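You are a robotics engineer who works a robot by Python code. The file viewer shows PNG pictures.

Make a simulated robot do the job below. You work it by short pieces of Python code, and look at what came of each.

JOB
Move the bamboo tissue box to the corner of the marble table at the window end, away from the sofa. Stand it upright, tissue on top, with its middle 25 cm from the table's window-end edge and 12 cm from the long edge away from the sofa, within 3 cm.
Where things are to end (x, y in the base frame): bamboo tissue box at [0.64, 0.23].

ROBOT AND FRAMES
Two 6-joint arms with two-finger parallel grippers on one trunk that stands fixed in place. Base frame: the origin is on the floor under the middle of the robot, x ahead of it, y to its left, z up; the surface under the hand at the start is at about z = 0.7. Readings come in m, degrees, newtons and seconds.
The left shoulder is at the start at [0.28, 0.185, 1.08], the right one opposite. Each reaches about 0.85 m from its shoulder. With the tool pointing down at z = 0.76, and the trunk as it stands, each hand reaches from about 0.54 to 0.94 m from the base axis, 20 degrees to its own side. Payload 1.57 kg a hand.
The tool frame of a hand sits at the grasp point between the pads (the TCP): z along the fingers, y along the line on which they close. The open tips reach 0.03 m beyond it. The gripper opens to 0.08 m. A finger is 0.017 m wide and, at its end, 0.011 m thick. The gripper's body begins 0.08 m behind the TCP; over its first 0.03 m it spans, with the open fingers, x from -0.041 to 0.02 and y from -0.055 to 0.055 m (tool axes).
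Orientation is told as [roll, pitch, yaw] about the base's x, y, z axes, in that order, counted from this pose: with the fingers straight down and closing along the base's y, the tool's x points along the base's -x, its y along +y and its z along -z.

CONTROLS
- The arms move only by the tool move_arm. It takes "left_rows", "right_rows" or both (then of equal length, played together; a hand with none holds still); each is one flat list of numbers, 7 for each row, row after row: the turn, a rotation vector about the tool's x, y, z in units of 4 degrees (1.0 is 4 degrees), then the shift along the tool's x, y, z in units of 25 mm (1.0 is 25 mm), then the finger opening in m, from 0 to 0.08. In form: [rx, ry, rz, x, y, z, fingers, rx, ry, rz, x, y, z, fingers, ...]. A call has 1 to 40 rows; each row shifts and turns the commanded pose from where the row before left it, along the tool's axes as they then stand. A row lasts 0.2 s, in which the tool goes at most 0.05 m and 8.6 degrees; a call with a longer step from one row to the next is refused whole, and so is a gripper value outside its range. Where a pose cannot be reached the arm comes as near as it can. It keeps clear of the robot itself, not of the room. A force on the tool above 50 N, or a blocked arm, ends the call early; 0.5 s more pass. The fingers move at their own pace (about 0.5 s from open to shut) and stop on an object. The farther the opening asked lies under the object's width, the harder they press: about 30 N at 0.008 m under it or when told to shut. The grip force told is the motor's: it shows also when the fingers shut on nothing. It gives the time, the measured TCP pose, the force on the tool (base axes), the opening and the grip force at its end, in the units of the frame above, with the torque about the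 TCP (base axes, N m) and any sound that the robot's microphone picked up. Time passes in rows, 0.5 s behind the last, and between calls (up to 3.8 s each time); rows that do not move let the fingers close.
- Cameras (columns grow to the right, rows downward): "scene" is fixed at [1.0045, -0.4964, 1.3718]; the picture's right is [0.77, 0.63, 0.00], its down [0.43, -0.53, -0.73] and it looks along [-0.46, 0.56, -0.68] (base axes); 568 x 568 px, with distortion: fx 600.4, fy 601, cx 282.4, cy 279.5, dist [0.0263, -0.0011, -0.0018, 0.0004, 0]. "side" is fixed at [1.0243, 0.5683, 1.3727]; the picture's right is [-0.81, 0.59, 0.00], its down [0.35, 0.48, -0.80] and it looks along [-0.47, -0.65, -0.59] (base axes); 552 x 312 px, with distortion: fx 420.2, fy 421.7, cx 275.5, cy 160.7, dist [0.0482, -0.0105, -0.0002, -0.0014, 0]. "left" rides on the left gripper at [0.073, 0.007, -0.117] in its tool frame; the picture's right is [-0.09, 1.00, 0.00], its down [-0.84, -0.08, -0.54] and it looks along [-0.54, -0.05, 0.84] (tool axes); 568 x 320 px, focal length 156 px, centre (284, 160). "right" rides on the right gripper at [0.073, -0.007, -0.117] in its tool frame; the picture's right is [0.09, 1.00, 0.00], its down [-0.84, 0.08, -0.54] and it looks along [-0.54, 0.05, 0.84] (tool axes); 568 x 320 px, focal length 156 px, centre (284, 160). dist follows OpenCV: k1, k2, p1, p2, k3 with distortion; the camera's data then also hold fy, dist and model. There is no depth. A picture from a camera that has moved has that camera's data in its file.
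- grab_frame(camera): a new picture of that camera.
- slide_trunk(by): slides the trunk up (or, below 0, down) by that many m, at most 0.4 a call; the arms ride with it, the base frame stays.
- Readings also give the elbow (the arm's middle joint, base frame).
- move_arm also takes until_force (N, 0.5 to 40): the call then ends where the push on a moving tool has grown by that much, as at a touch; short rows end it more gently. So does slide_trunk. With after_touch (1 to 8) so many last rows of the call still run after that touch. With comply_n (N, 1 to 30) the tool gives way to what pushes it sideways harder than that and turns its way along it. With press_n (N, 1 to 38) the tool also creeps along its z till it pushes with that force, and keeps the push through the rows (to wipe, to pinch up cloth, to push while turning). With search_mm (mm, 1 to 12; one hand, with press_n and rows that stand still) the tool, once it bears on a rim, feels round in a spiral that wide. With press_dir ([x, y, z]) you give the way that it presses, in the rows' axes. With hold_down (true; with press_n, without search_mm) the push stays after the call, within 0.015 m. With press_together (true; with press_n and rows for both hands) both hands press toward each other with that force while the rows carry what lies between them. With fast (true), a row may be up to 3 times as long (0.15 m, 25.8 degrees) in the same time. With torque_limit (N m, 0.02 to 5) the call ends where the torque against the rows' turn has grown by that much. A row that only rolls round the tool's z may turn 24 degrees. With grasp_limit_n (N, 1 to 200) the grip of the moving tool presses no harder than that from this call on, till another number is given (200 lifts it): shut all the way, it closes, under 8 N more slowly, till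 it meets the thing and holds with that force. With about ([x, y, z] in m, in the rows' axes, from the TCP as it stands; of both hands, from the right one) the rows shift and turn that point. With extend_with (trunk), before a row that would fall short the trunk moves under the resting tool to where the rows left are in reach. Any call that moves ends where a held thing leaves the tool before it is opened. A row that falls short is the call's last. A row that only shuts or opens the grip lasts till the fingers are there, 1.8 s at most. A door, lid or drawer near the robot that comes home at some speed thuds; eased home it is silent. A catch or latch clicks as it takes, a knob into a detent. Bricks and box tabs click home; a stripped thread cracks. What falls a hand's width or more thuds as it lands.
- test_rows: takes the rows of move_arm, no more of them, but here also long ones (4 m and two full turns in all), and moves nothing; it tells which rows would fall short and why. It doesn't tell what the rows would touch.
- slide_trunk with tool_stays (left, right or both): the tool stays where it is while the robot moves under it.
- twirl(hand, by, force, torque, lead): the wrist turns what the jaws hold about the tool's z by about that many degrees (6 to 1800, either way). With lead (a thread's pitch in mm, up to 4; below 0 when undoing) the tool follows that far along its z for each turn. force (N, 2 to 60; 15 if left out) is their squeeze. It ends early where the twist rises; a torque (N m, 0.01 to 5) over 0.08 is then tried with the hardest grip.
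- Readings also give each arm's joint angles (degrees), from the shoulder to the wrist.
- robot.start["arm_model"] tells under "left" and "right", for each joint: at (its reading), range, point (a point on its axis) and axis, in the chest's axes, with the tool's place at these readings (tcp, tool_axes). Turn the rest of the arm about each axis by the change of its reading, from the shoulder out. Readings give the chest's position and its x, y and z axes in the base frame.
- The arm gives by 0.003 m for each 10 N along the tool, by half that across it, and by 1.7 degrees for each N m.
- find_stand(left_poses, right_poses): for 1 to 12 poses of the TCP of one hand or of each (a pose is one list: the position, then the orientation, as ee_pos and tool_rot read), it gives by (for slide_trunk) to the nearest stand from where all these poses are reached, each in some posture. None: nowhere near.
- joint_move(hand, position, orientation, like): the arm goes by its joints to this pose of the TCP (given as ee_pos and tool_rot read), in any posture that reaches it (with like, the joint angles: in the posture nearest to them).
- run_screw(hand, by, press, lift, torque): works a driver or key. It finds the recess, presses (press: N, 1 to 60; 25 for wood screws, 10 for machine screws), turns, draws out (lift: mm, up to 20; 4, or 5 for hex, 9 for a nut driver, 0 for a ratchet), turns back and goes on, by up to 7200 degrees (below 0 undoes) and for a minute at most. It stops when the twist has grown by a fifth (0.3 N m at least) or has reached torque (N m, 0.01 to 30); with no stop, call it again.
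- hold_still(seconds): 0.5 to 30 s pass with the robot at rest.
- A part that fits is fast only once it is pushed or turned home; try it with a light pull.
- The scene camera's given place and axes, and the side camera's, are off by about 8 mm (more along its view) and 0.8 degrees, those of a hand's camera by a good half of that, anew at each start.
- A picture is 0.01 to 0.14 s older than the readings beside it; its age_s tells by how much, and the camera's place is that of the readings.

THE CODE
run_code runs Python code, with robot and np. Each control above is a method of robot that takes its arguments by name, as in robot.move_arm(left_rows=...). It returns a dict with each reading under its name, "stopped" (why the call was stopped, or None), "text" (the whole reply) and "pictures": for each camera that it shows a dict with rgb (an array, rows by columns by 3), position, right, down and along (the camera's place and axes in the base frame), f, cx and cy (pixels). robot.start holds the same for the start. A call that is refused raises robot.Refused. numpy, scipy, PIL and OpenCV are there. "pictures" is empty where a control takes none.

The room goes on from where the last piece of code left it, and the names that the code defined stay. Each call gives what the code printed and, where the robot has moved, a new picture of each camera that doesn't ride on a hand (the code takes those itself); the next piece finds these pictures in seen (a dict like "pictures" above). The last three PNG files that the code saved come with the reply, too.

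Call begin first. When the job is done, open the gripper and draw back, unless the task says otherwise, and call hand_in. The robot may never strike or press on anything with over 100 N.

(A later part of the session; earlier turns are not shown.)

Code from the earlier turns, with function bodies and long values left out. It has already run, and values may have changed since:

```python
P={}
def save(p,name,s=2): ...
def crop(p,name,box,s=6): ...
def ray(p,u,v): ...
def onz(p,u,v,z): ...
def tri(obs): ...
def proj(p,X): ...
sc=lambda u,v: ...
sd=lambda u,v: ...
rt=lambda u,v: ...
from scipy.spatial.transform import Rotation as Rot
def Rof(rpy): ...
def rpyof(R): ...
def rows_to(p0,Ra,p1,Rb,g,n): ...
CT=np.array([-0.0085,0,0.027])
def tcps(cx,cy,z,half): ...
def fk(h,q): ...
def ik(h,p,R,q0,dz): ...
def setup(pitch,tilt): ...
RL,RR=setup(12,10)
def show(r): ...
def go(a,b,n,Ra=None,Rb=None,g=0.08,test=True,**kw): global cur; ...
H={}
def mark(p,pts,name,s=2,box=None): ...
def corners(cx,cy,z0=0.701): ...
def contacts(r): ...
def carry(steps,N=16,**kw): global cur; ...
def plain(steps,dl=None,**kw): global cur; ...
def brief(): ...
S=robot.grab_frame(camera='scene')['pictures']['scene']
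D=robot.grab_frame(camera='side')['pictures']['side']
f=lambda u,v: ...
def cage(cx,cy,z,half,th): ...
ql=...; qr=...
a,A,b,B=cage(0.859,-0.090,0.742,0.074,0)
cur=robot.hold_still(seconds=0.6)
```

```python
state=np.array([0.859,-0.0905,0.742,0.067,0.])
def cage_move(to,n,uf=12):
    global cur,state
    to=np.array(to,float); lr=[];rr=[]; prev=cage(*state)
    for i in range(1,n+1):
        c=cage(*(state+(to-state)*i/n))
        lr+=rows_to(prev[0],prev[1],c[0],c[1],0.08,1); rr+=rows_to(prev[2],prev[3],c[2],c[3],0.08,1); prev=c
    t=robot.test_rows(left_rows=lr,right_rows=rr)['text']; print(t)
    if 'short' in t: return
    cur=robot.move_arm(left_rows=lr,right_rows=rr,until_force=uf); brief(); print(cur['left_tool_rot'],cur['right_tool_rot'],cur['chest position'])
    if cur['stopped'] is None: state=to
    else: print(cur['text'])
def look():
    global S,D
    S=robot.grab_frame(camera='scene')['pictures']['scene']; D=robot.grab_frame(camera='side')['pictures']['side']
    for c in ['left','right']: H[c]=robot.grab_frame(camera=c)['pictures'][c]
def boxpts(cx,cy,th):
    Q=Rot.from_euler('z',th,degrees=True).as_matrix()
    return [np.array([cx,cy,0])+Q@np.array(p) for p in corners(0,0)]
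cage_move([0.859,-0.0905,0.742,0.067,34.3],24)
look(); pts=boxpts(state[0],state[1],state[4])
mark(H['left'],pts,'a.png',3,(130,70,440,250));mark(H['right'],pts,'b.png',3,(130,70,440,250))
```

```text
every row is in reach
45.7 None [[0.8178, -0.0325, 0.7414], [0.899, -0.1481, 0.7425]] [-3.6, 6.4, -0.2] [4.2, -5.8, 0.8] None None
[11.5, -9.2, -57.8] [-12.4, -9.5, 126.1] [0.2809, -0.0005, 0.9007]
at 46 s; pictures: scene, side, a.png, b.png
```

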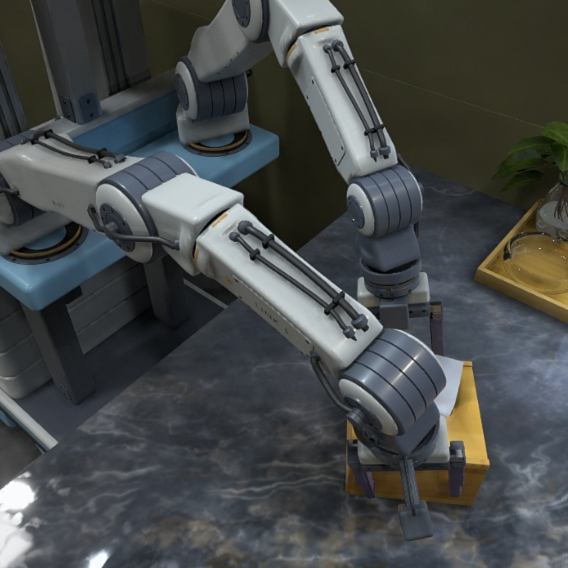

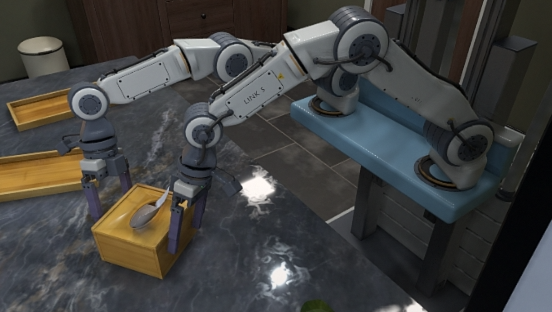

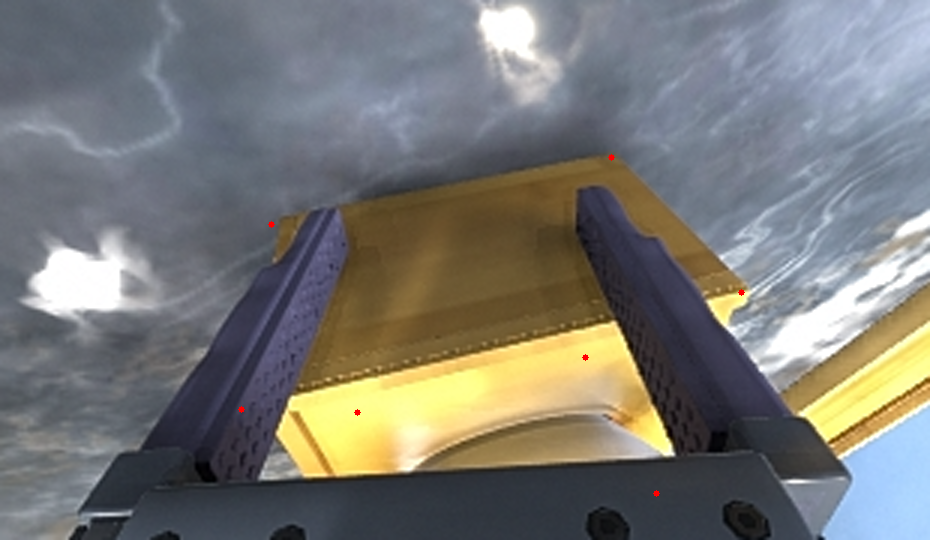

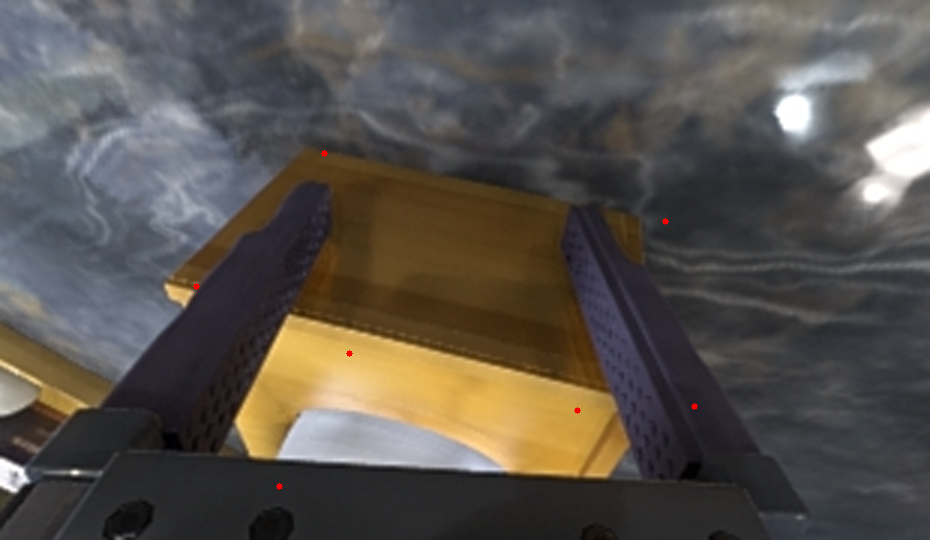

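```python
cage_move([0.859-0.219/3,-0.0905+0.3205/3,0.742,0.067,34.3],24)
look(); pts=boxpts(state[0],state[1],state[4])
mark(H['left'],pts,'a.png',3,(130,70,440,250));mark(H['right'],pts,'b.png',3,(130,70,440,250))
```

```text
every row is in reach
51.7 None [[0.7453, 0.0731, 0.7409], [0.8279, -0.0423, 0.7439]] [-4.1, 6.9, 0.1] [4.2, -5.8, -0.1] None None
[11.3, -9.2, -57.5] [-12.4, -9.4, 126.3] [0.2809, -0.0005, 0.9007]
at 52 s; pictures: scene, side, a.png, b.png
```

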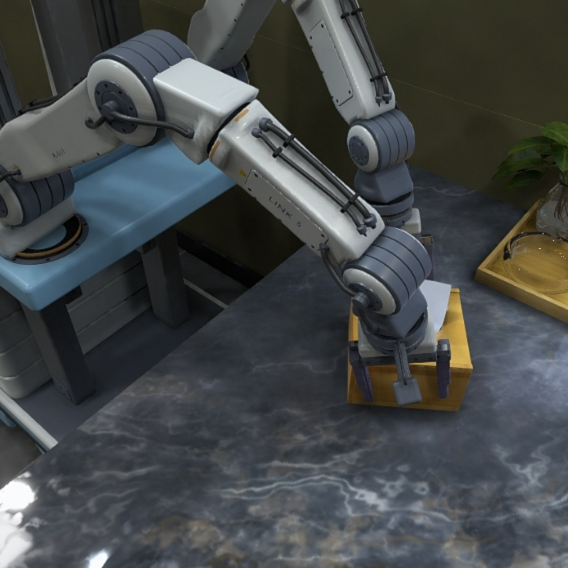

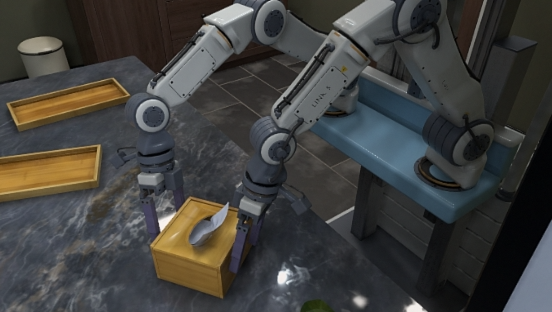

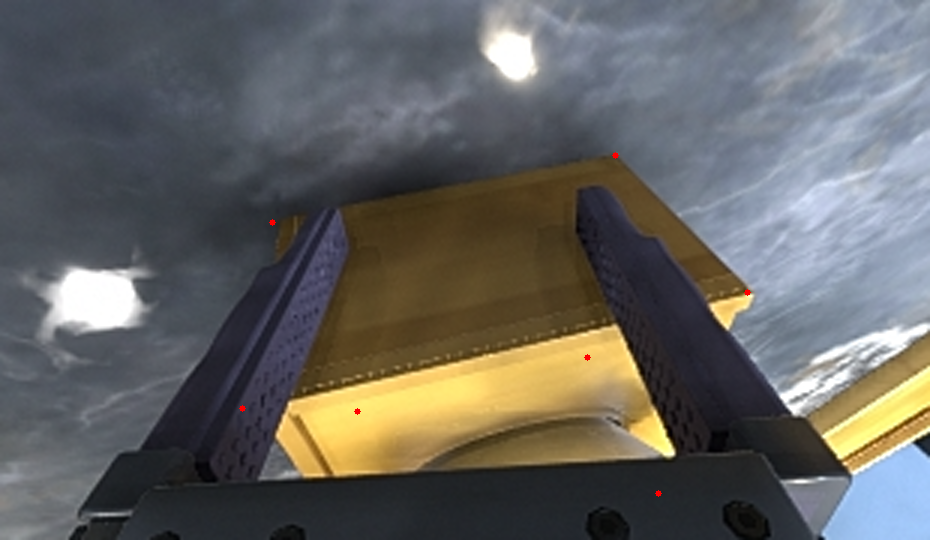

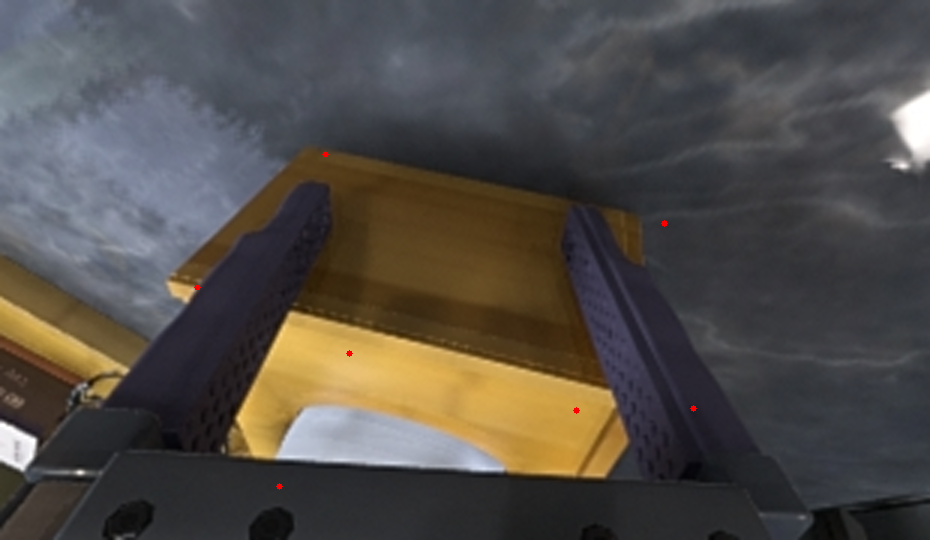

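```python
cage_move([0.859-0.219*0.85,-0.0905+0.3205*0.85,0.742,0.067,34.3],36)
look(); pts=boxpts(state[0],state[1],state[4])
mark(H['left'],pts,'a.png',2);mark(H['right'],pts,'b.png',2); print(cur['left_joint angles'],cur['right_joint angles'])
```

```text
every row is in reach
60.2 None [[0.6327, 0.2388, 0.741], [0.7139, 0.1244, 0.7452]] [-5.4, 7.4, 0.1] [6.3, -8.8, 0.6] None None
[11.6, -9.4, -57.7] [-12.3, -9.4, 126.3] [0.2809, -0.0005, 0.9007]
[13.5, 13.1, 0.0, 135.4, 16.2, 18.2, -85.0] [-29.5, 38.0, 0.0, 90.0, 16.0, 41.8, -106.8]
at 60 s; pictures: scene, side, a.png, b.png
```

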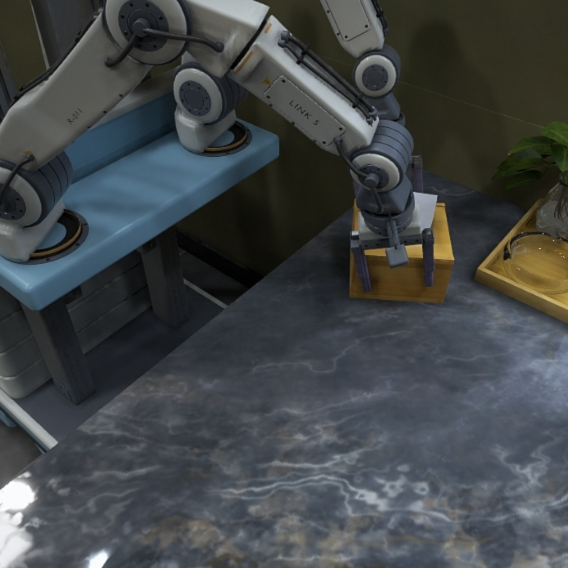

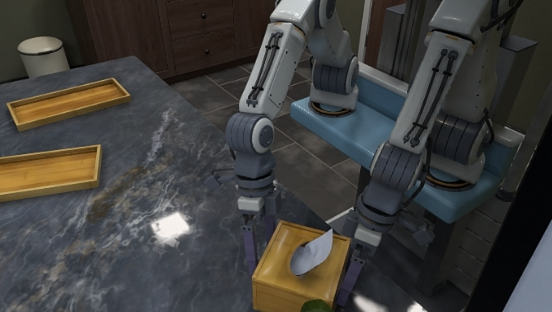

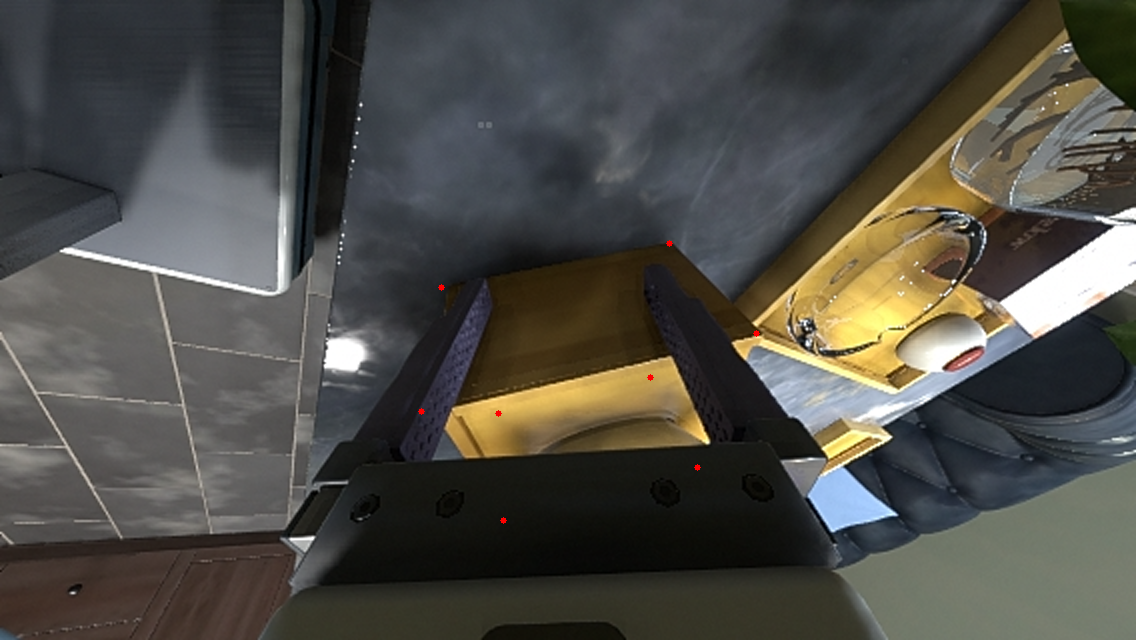

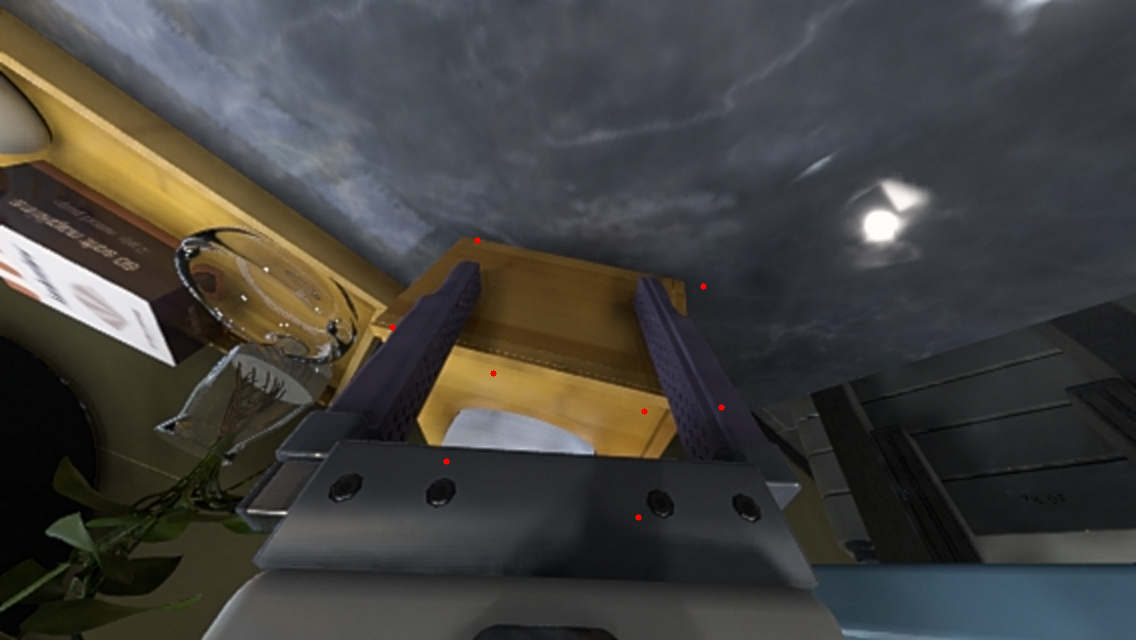

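```python
cage_move([0.638,0.2329,0.742,0.067,34.3],14)
if cur['stopped'] is None: cage_move([0.638,0.2329,0.742,0.067,0],24)
look(); pts=boxpts(0.64,0.23,0)
mark(H['left'],pts,'a.png',2);mark(H['right'],pts,'b.png',2);mark(S,pts,'c.png',4,(300,120,568,330))
```

```text
every row is in reach
63.5 None [[0.5976, 0.2898, 0.7419], [0.6801, 0.1744, 0.7451]] [-4.4, 6.7, 0.6] [5.4, -8.7, 0.0] None None
[11.7, -9.5, -57.7] [-12.3, -9.4, 126.2] [0.2809, -0.0005, 0.9007]
every row is in reach
68.8 None [[0.6399, 0.3027, 0.7412], [0.6375, 0.1619, 0.7429]] [0.2, 7.7, -1.1] [-0.7, -7.8, -0.8] None None
[12.2, -9.7, -91.8] [-11.8, -9.6, 92.4] [0.2809, -0.0005, 0.9007]
at 69 s; pictures: scene, side, a.png, b.png, c.png
```

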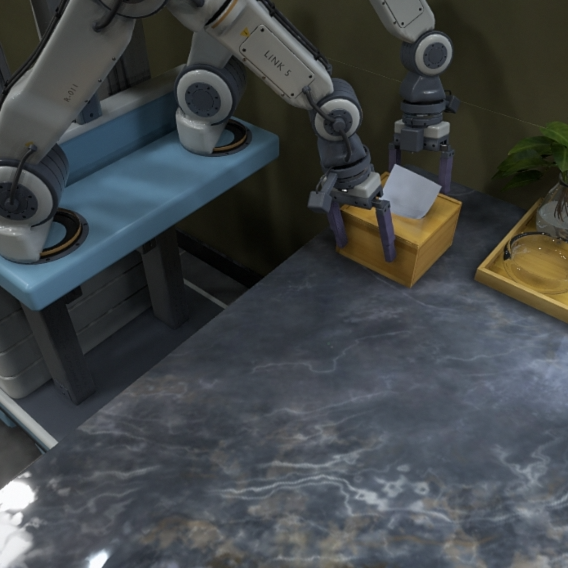

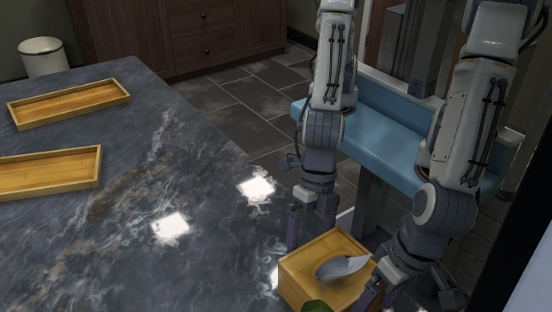

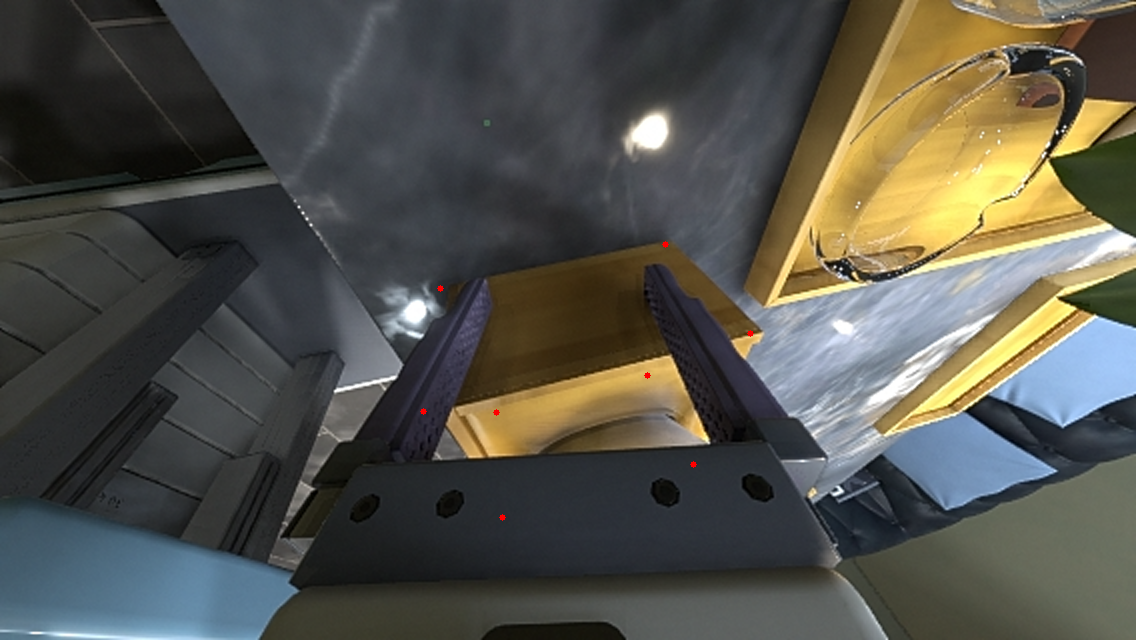

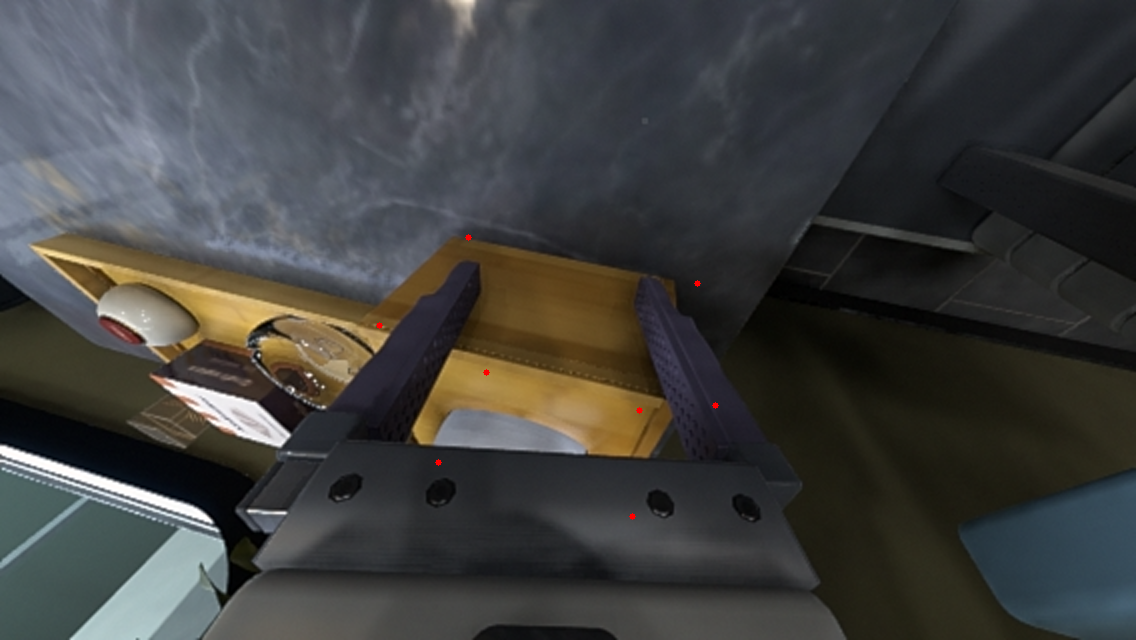

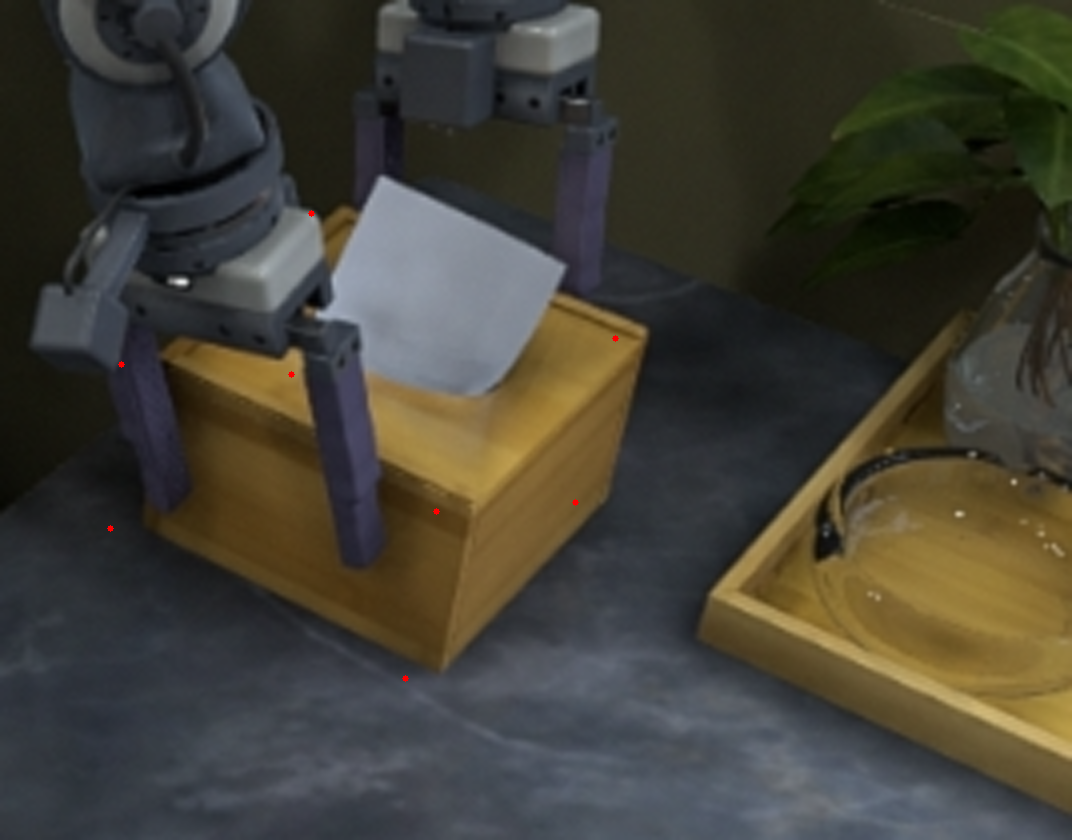

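```python
cage_move([0.638,0.2329,0.742,0.084,0],6,uf=20)
if cur['stopped'] is None: cage_move([0.638,0.2329,0.885,0.084,0],20,uf=6)
look(); pts=boxpts(0.64,0.23,0)
mark(H['left'],pts,'a.png',4,(150,60,420,240));mark(H['right'],pts,'b.png',4,(150,60,420,240));mark(S,pts,'c.png',4,(300,120,568,330))
```

```text
every row is in reach
70.6 None [[0.6383, 0.3174, 0.7409], [0.6387, 0.1481, 0.7437]] [0.3, 0.1, -0.3] [0.7, 1.3, -0.4] None None
[12.0, -10.3, -92.0] [-12.0, -10.1, 92.0] [0.2809, -0.0004, 0.9007]
every row is in reach
77.0 None [[0.6382, 0.3171, 0.8845], [0.6397, 0.1454, 0.887]] [-0.5, 0.5, 0.5] [0.5, 0.3, -0.7] None None
[12.0, -10.3, -92.0] [-12.0, -10.1, 92.0] [0.2809, -0.0005, 0.9007]
at 77 s; pictures: scene, side, a.png, b.png, c.png
```

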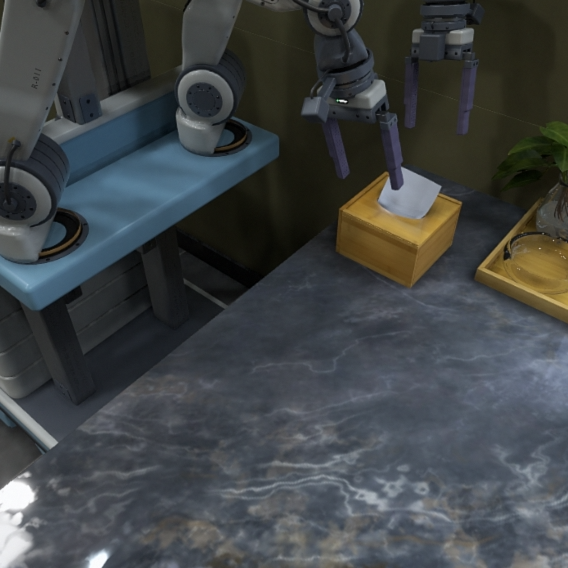

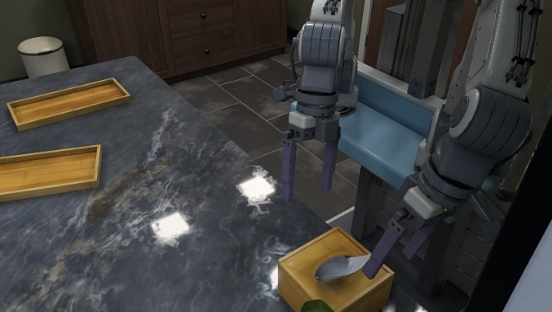

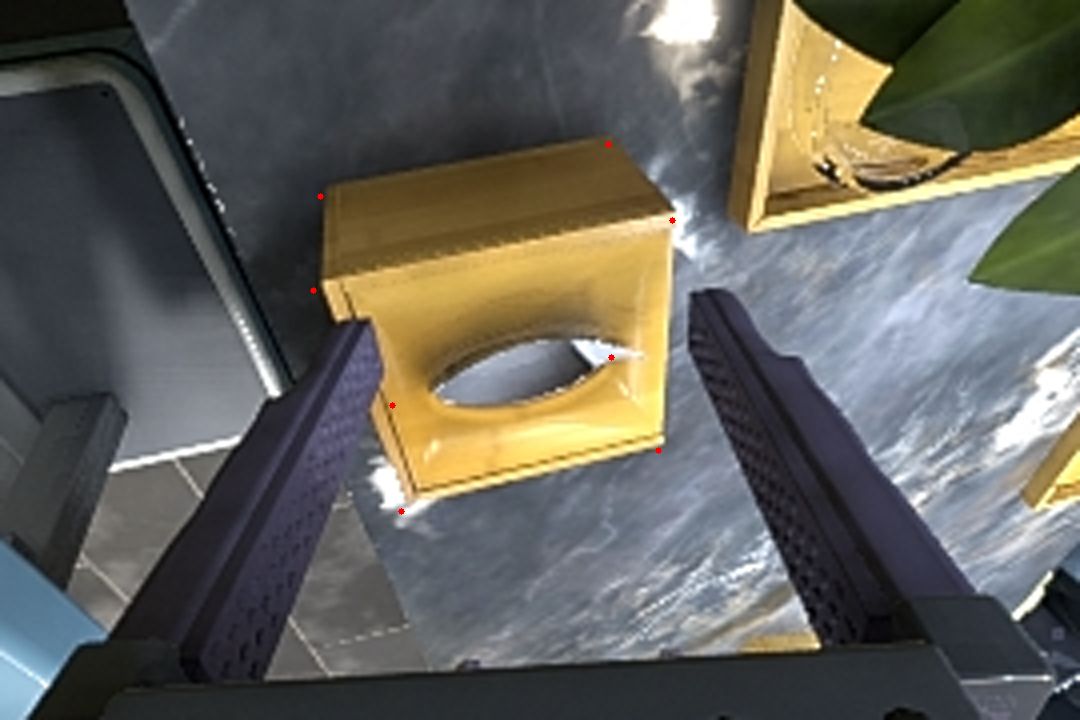

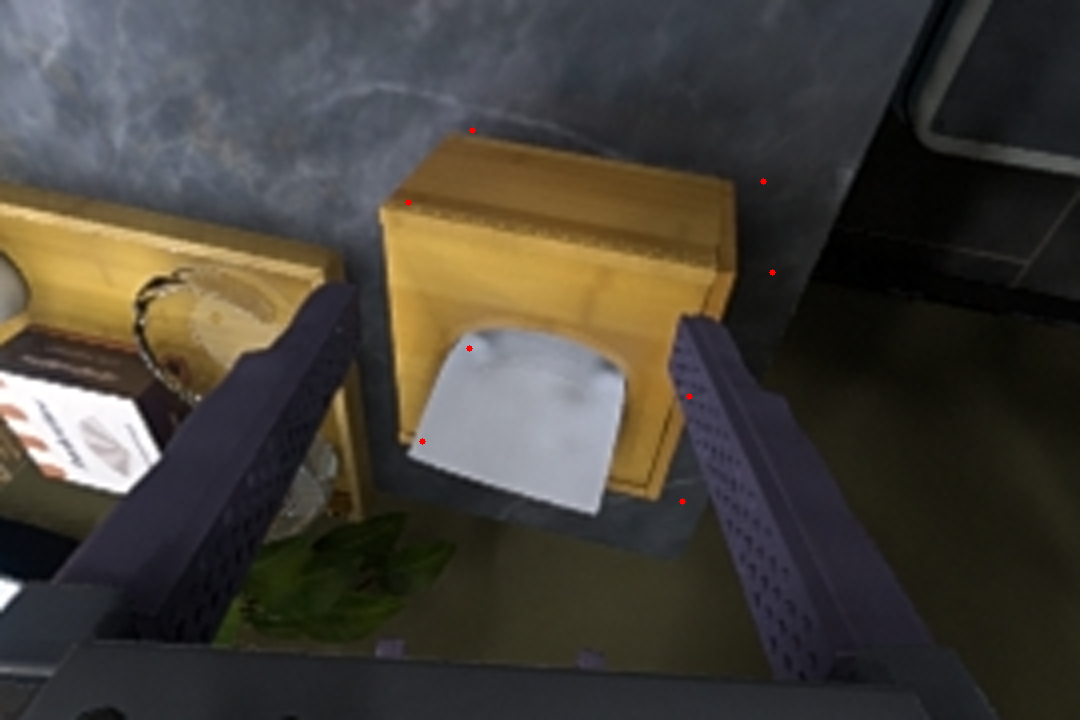

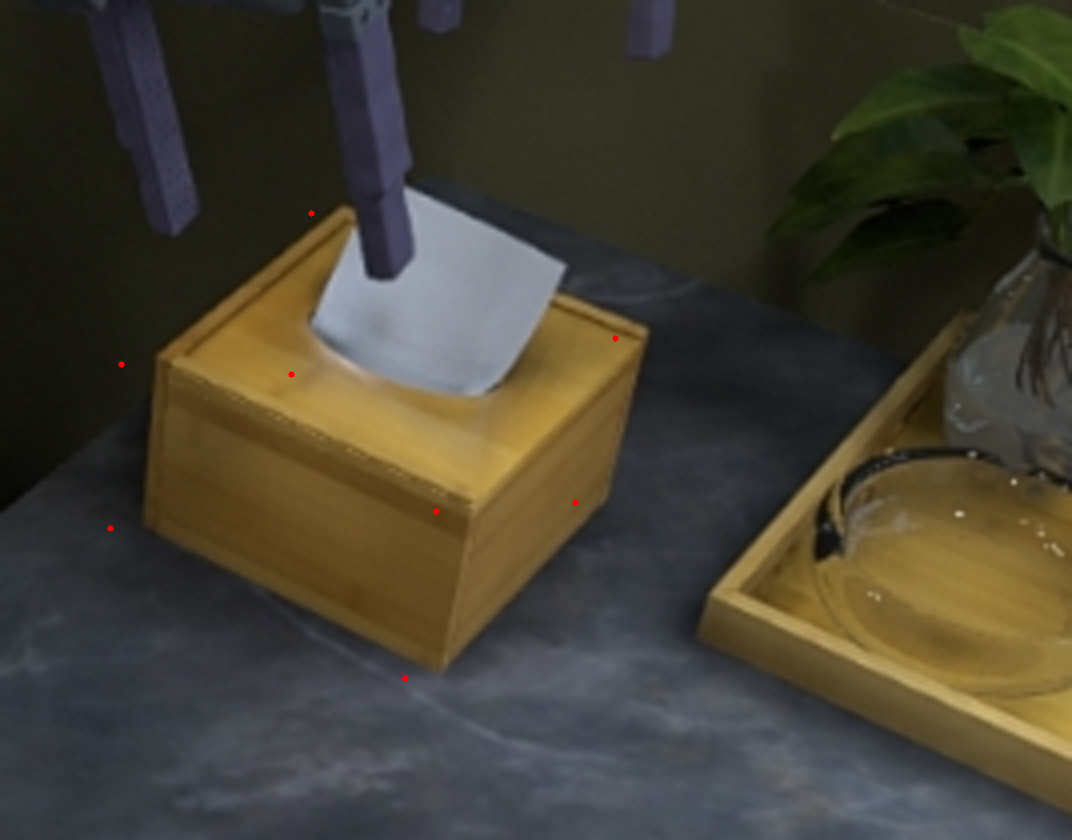

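```python
def cen(p,x0,y0,pts): return np.mean([onz(p,x0+u/4-.5,y0+v/4-.5,0.788) for u,v in pts],0)
print('left',cen(H['left'],150,60,[(322,280),(674,213),(663,442),(410,502)]))
print('right',cen(H['right'],150,60,[(381,206),(738,272),(657,500),(400,443)]))
print('scene',cen(S,300,120,[(159,355),(343,205),(649,331),(474,505)]))
print('edge R',onz(H['right'],150+935/4,60,0.701),onz(H['right'],150+815/4,60+270/4,0.701),'end',onz(H['right'],150+670/4,60+560/4,0.701))
print('edge L',onz(H['left'],150+125/4,60,0.701),onz(H['left'],150+428/4,60+668/4,0.701))
print('scene corner',onz(S,300+436/4,120+177/4,0.701),onz(S,300+890/4,120+368/4,0.701))
cur=robot.slide_trunk(by=0.15); brief()
a=np.array(cur['left_ee_pos'])+[-0.04,-0.03,0]; b=np.array([0.60,-0.15,cur['right_ee_pos'][2]])
go(a,b,16)
```

```text
left [0.6437 0.2344 0.788 ]
right [0.6526 0.2343 0.788 ]
scene [0.6484 0.2435 0.788 ]
edge R [0.5262 0.0801 0.701 ] [0.5256 0.2009 0.701 ] end [0.5363 0.4788 0.701 ]
edge L [0.5217 0.3878 0.701 ] [ 0.5155 -0.2036  0.701 ]
scene corner [0.535  0.4862 0.701 ] [0.78   0.4767 0.701 ]
79.2 None [[0.6386, 0.3186, 1.0324], [0.6397, 0.1474, 1.0358]] [0.4, 0.3, 0.0] [-0.4, 0.2, -1.1] None None
every row is in reach
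t: 83.0
left_ee_pos: [0.5942, 0.3035, 1.0606]
left_tool_rot: [12.4, -9.9, -92.3]
left_wrist_force: [-0.6, -0.4, -1.2]
left_torque: [0.0, 0.0, 0.01]
left_grip_width: 0.08
left_grip_force: 0.0
left_joint angles: [30.7, -0.1, 0.0, 117.7, 17.7, 58.4, -130.5]
left_elbow: [0.3105, 0.2051, 1.3813]
right_ee_pos: [0.5996, -0.1497, 1.0618]
right_tool_rot: [-12.3, -9.9, 92.2]
right_wrist_force: [0.9, 0.0, -0.1]
right_torque: [0.05, 0.01, 0.04]
right_grip_width: 0.08
right_grip_force: 0.0
right_joint angles: [1.0, -6.5, 0.0, 124.0, 13.4, 51.4, -99.4]
right_elbow: [0.2796, -0.1839, 1.3806]
left joints allow a turn about the tool's z of: [40.0, -300.0]
right joints allow a turn about the tool's z of: [270.0, -70.0]
trunk travel left (down, up): [-0.646, 0.344]
chest position: [0.28, -0.0007, 1.0513]
chest axes: [[1.0, 0.0, 0.0], [0.0, 1.0, 0.0], [0.0, 0.0, 1.0]]
at 83 s; pictures: scene, side
```

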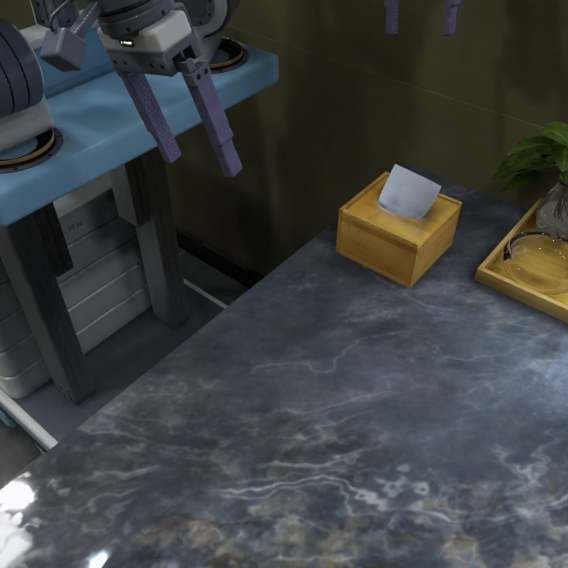

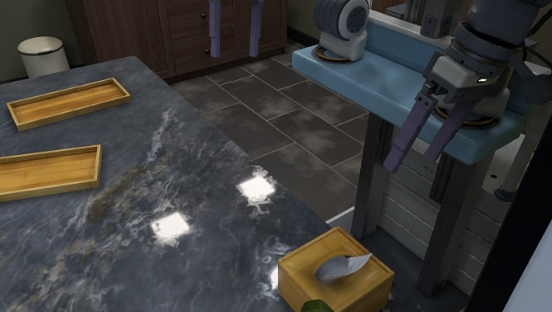

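Request:
hand_in()

```text
Handed in.
```

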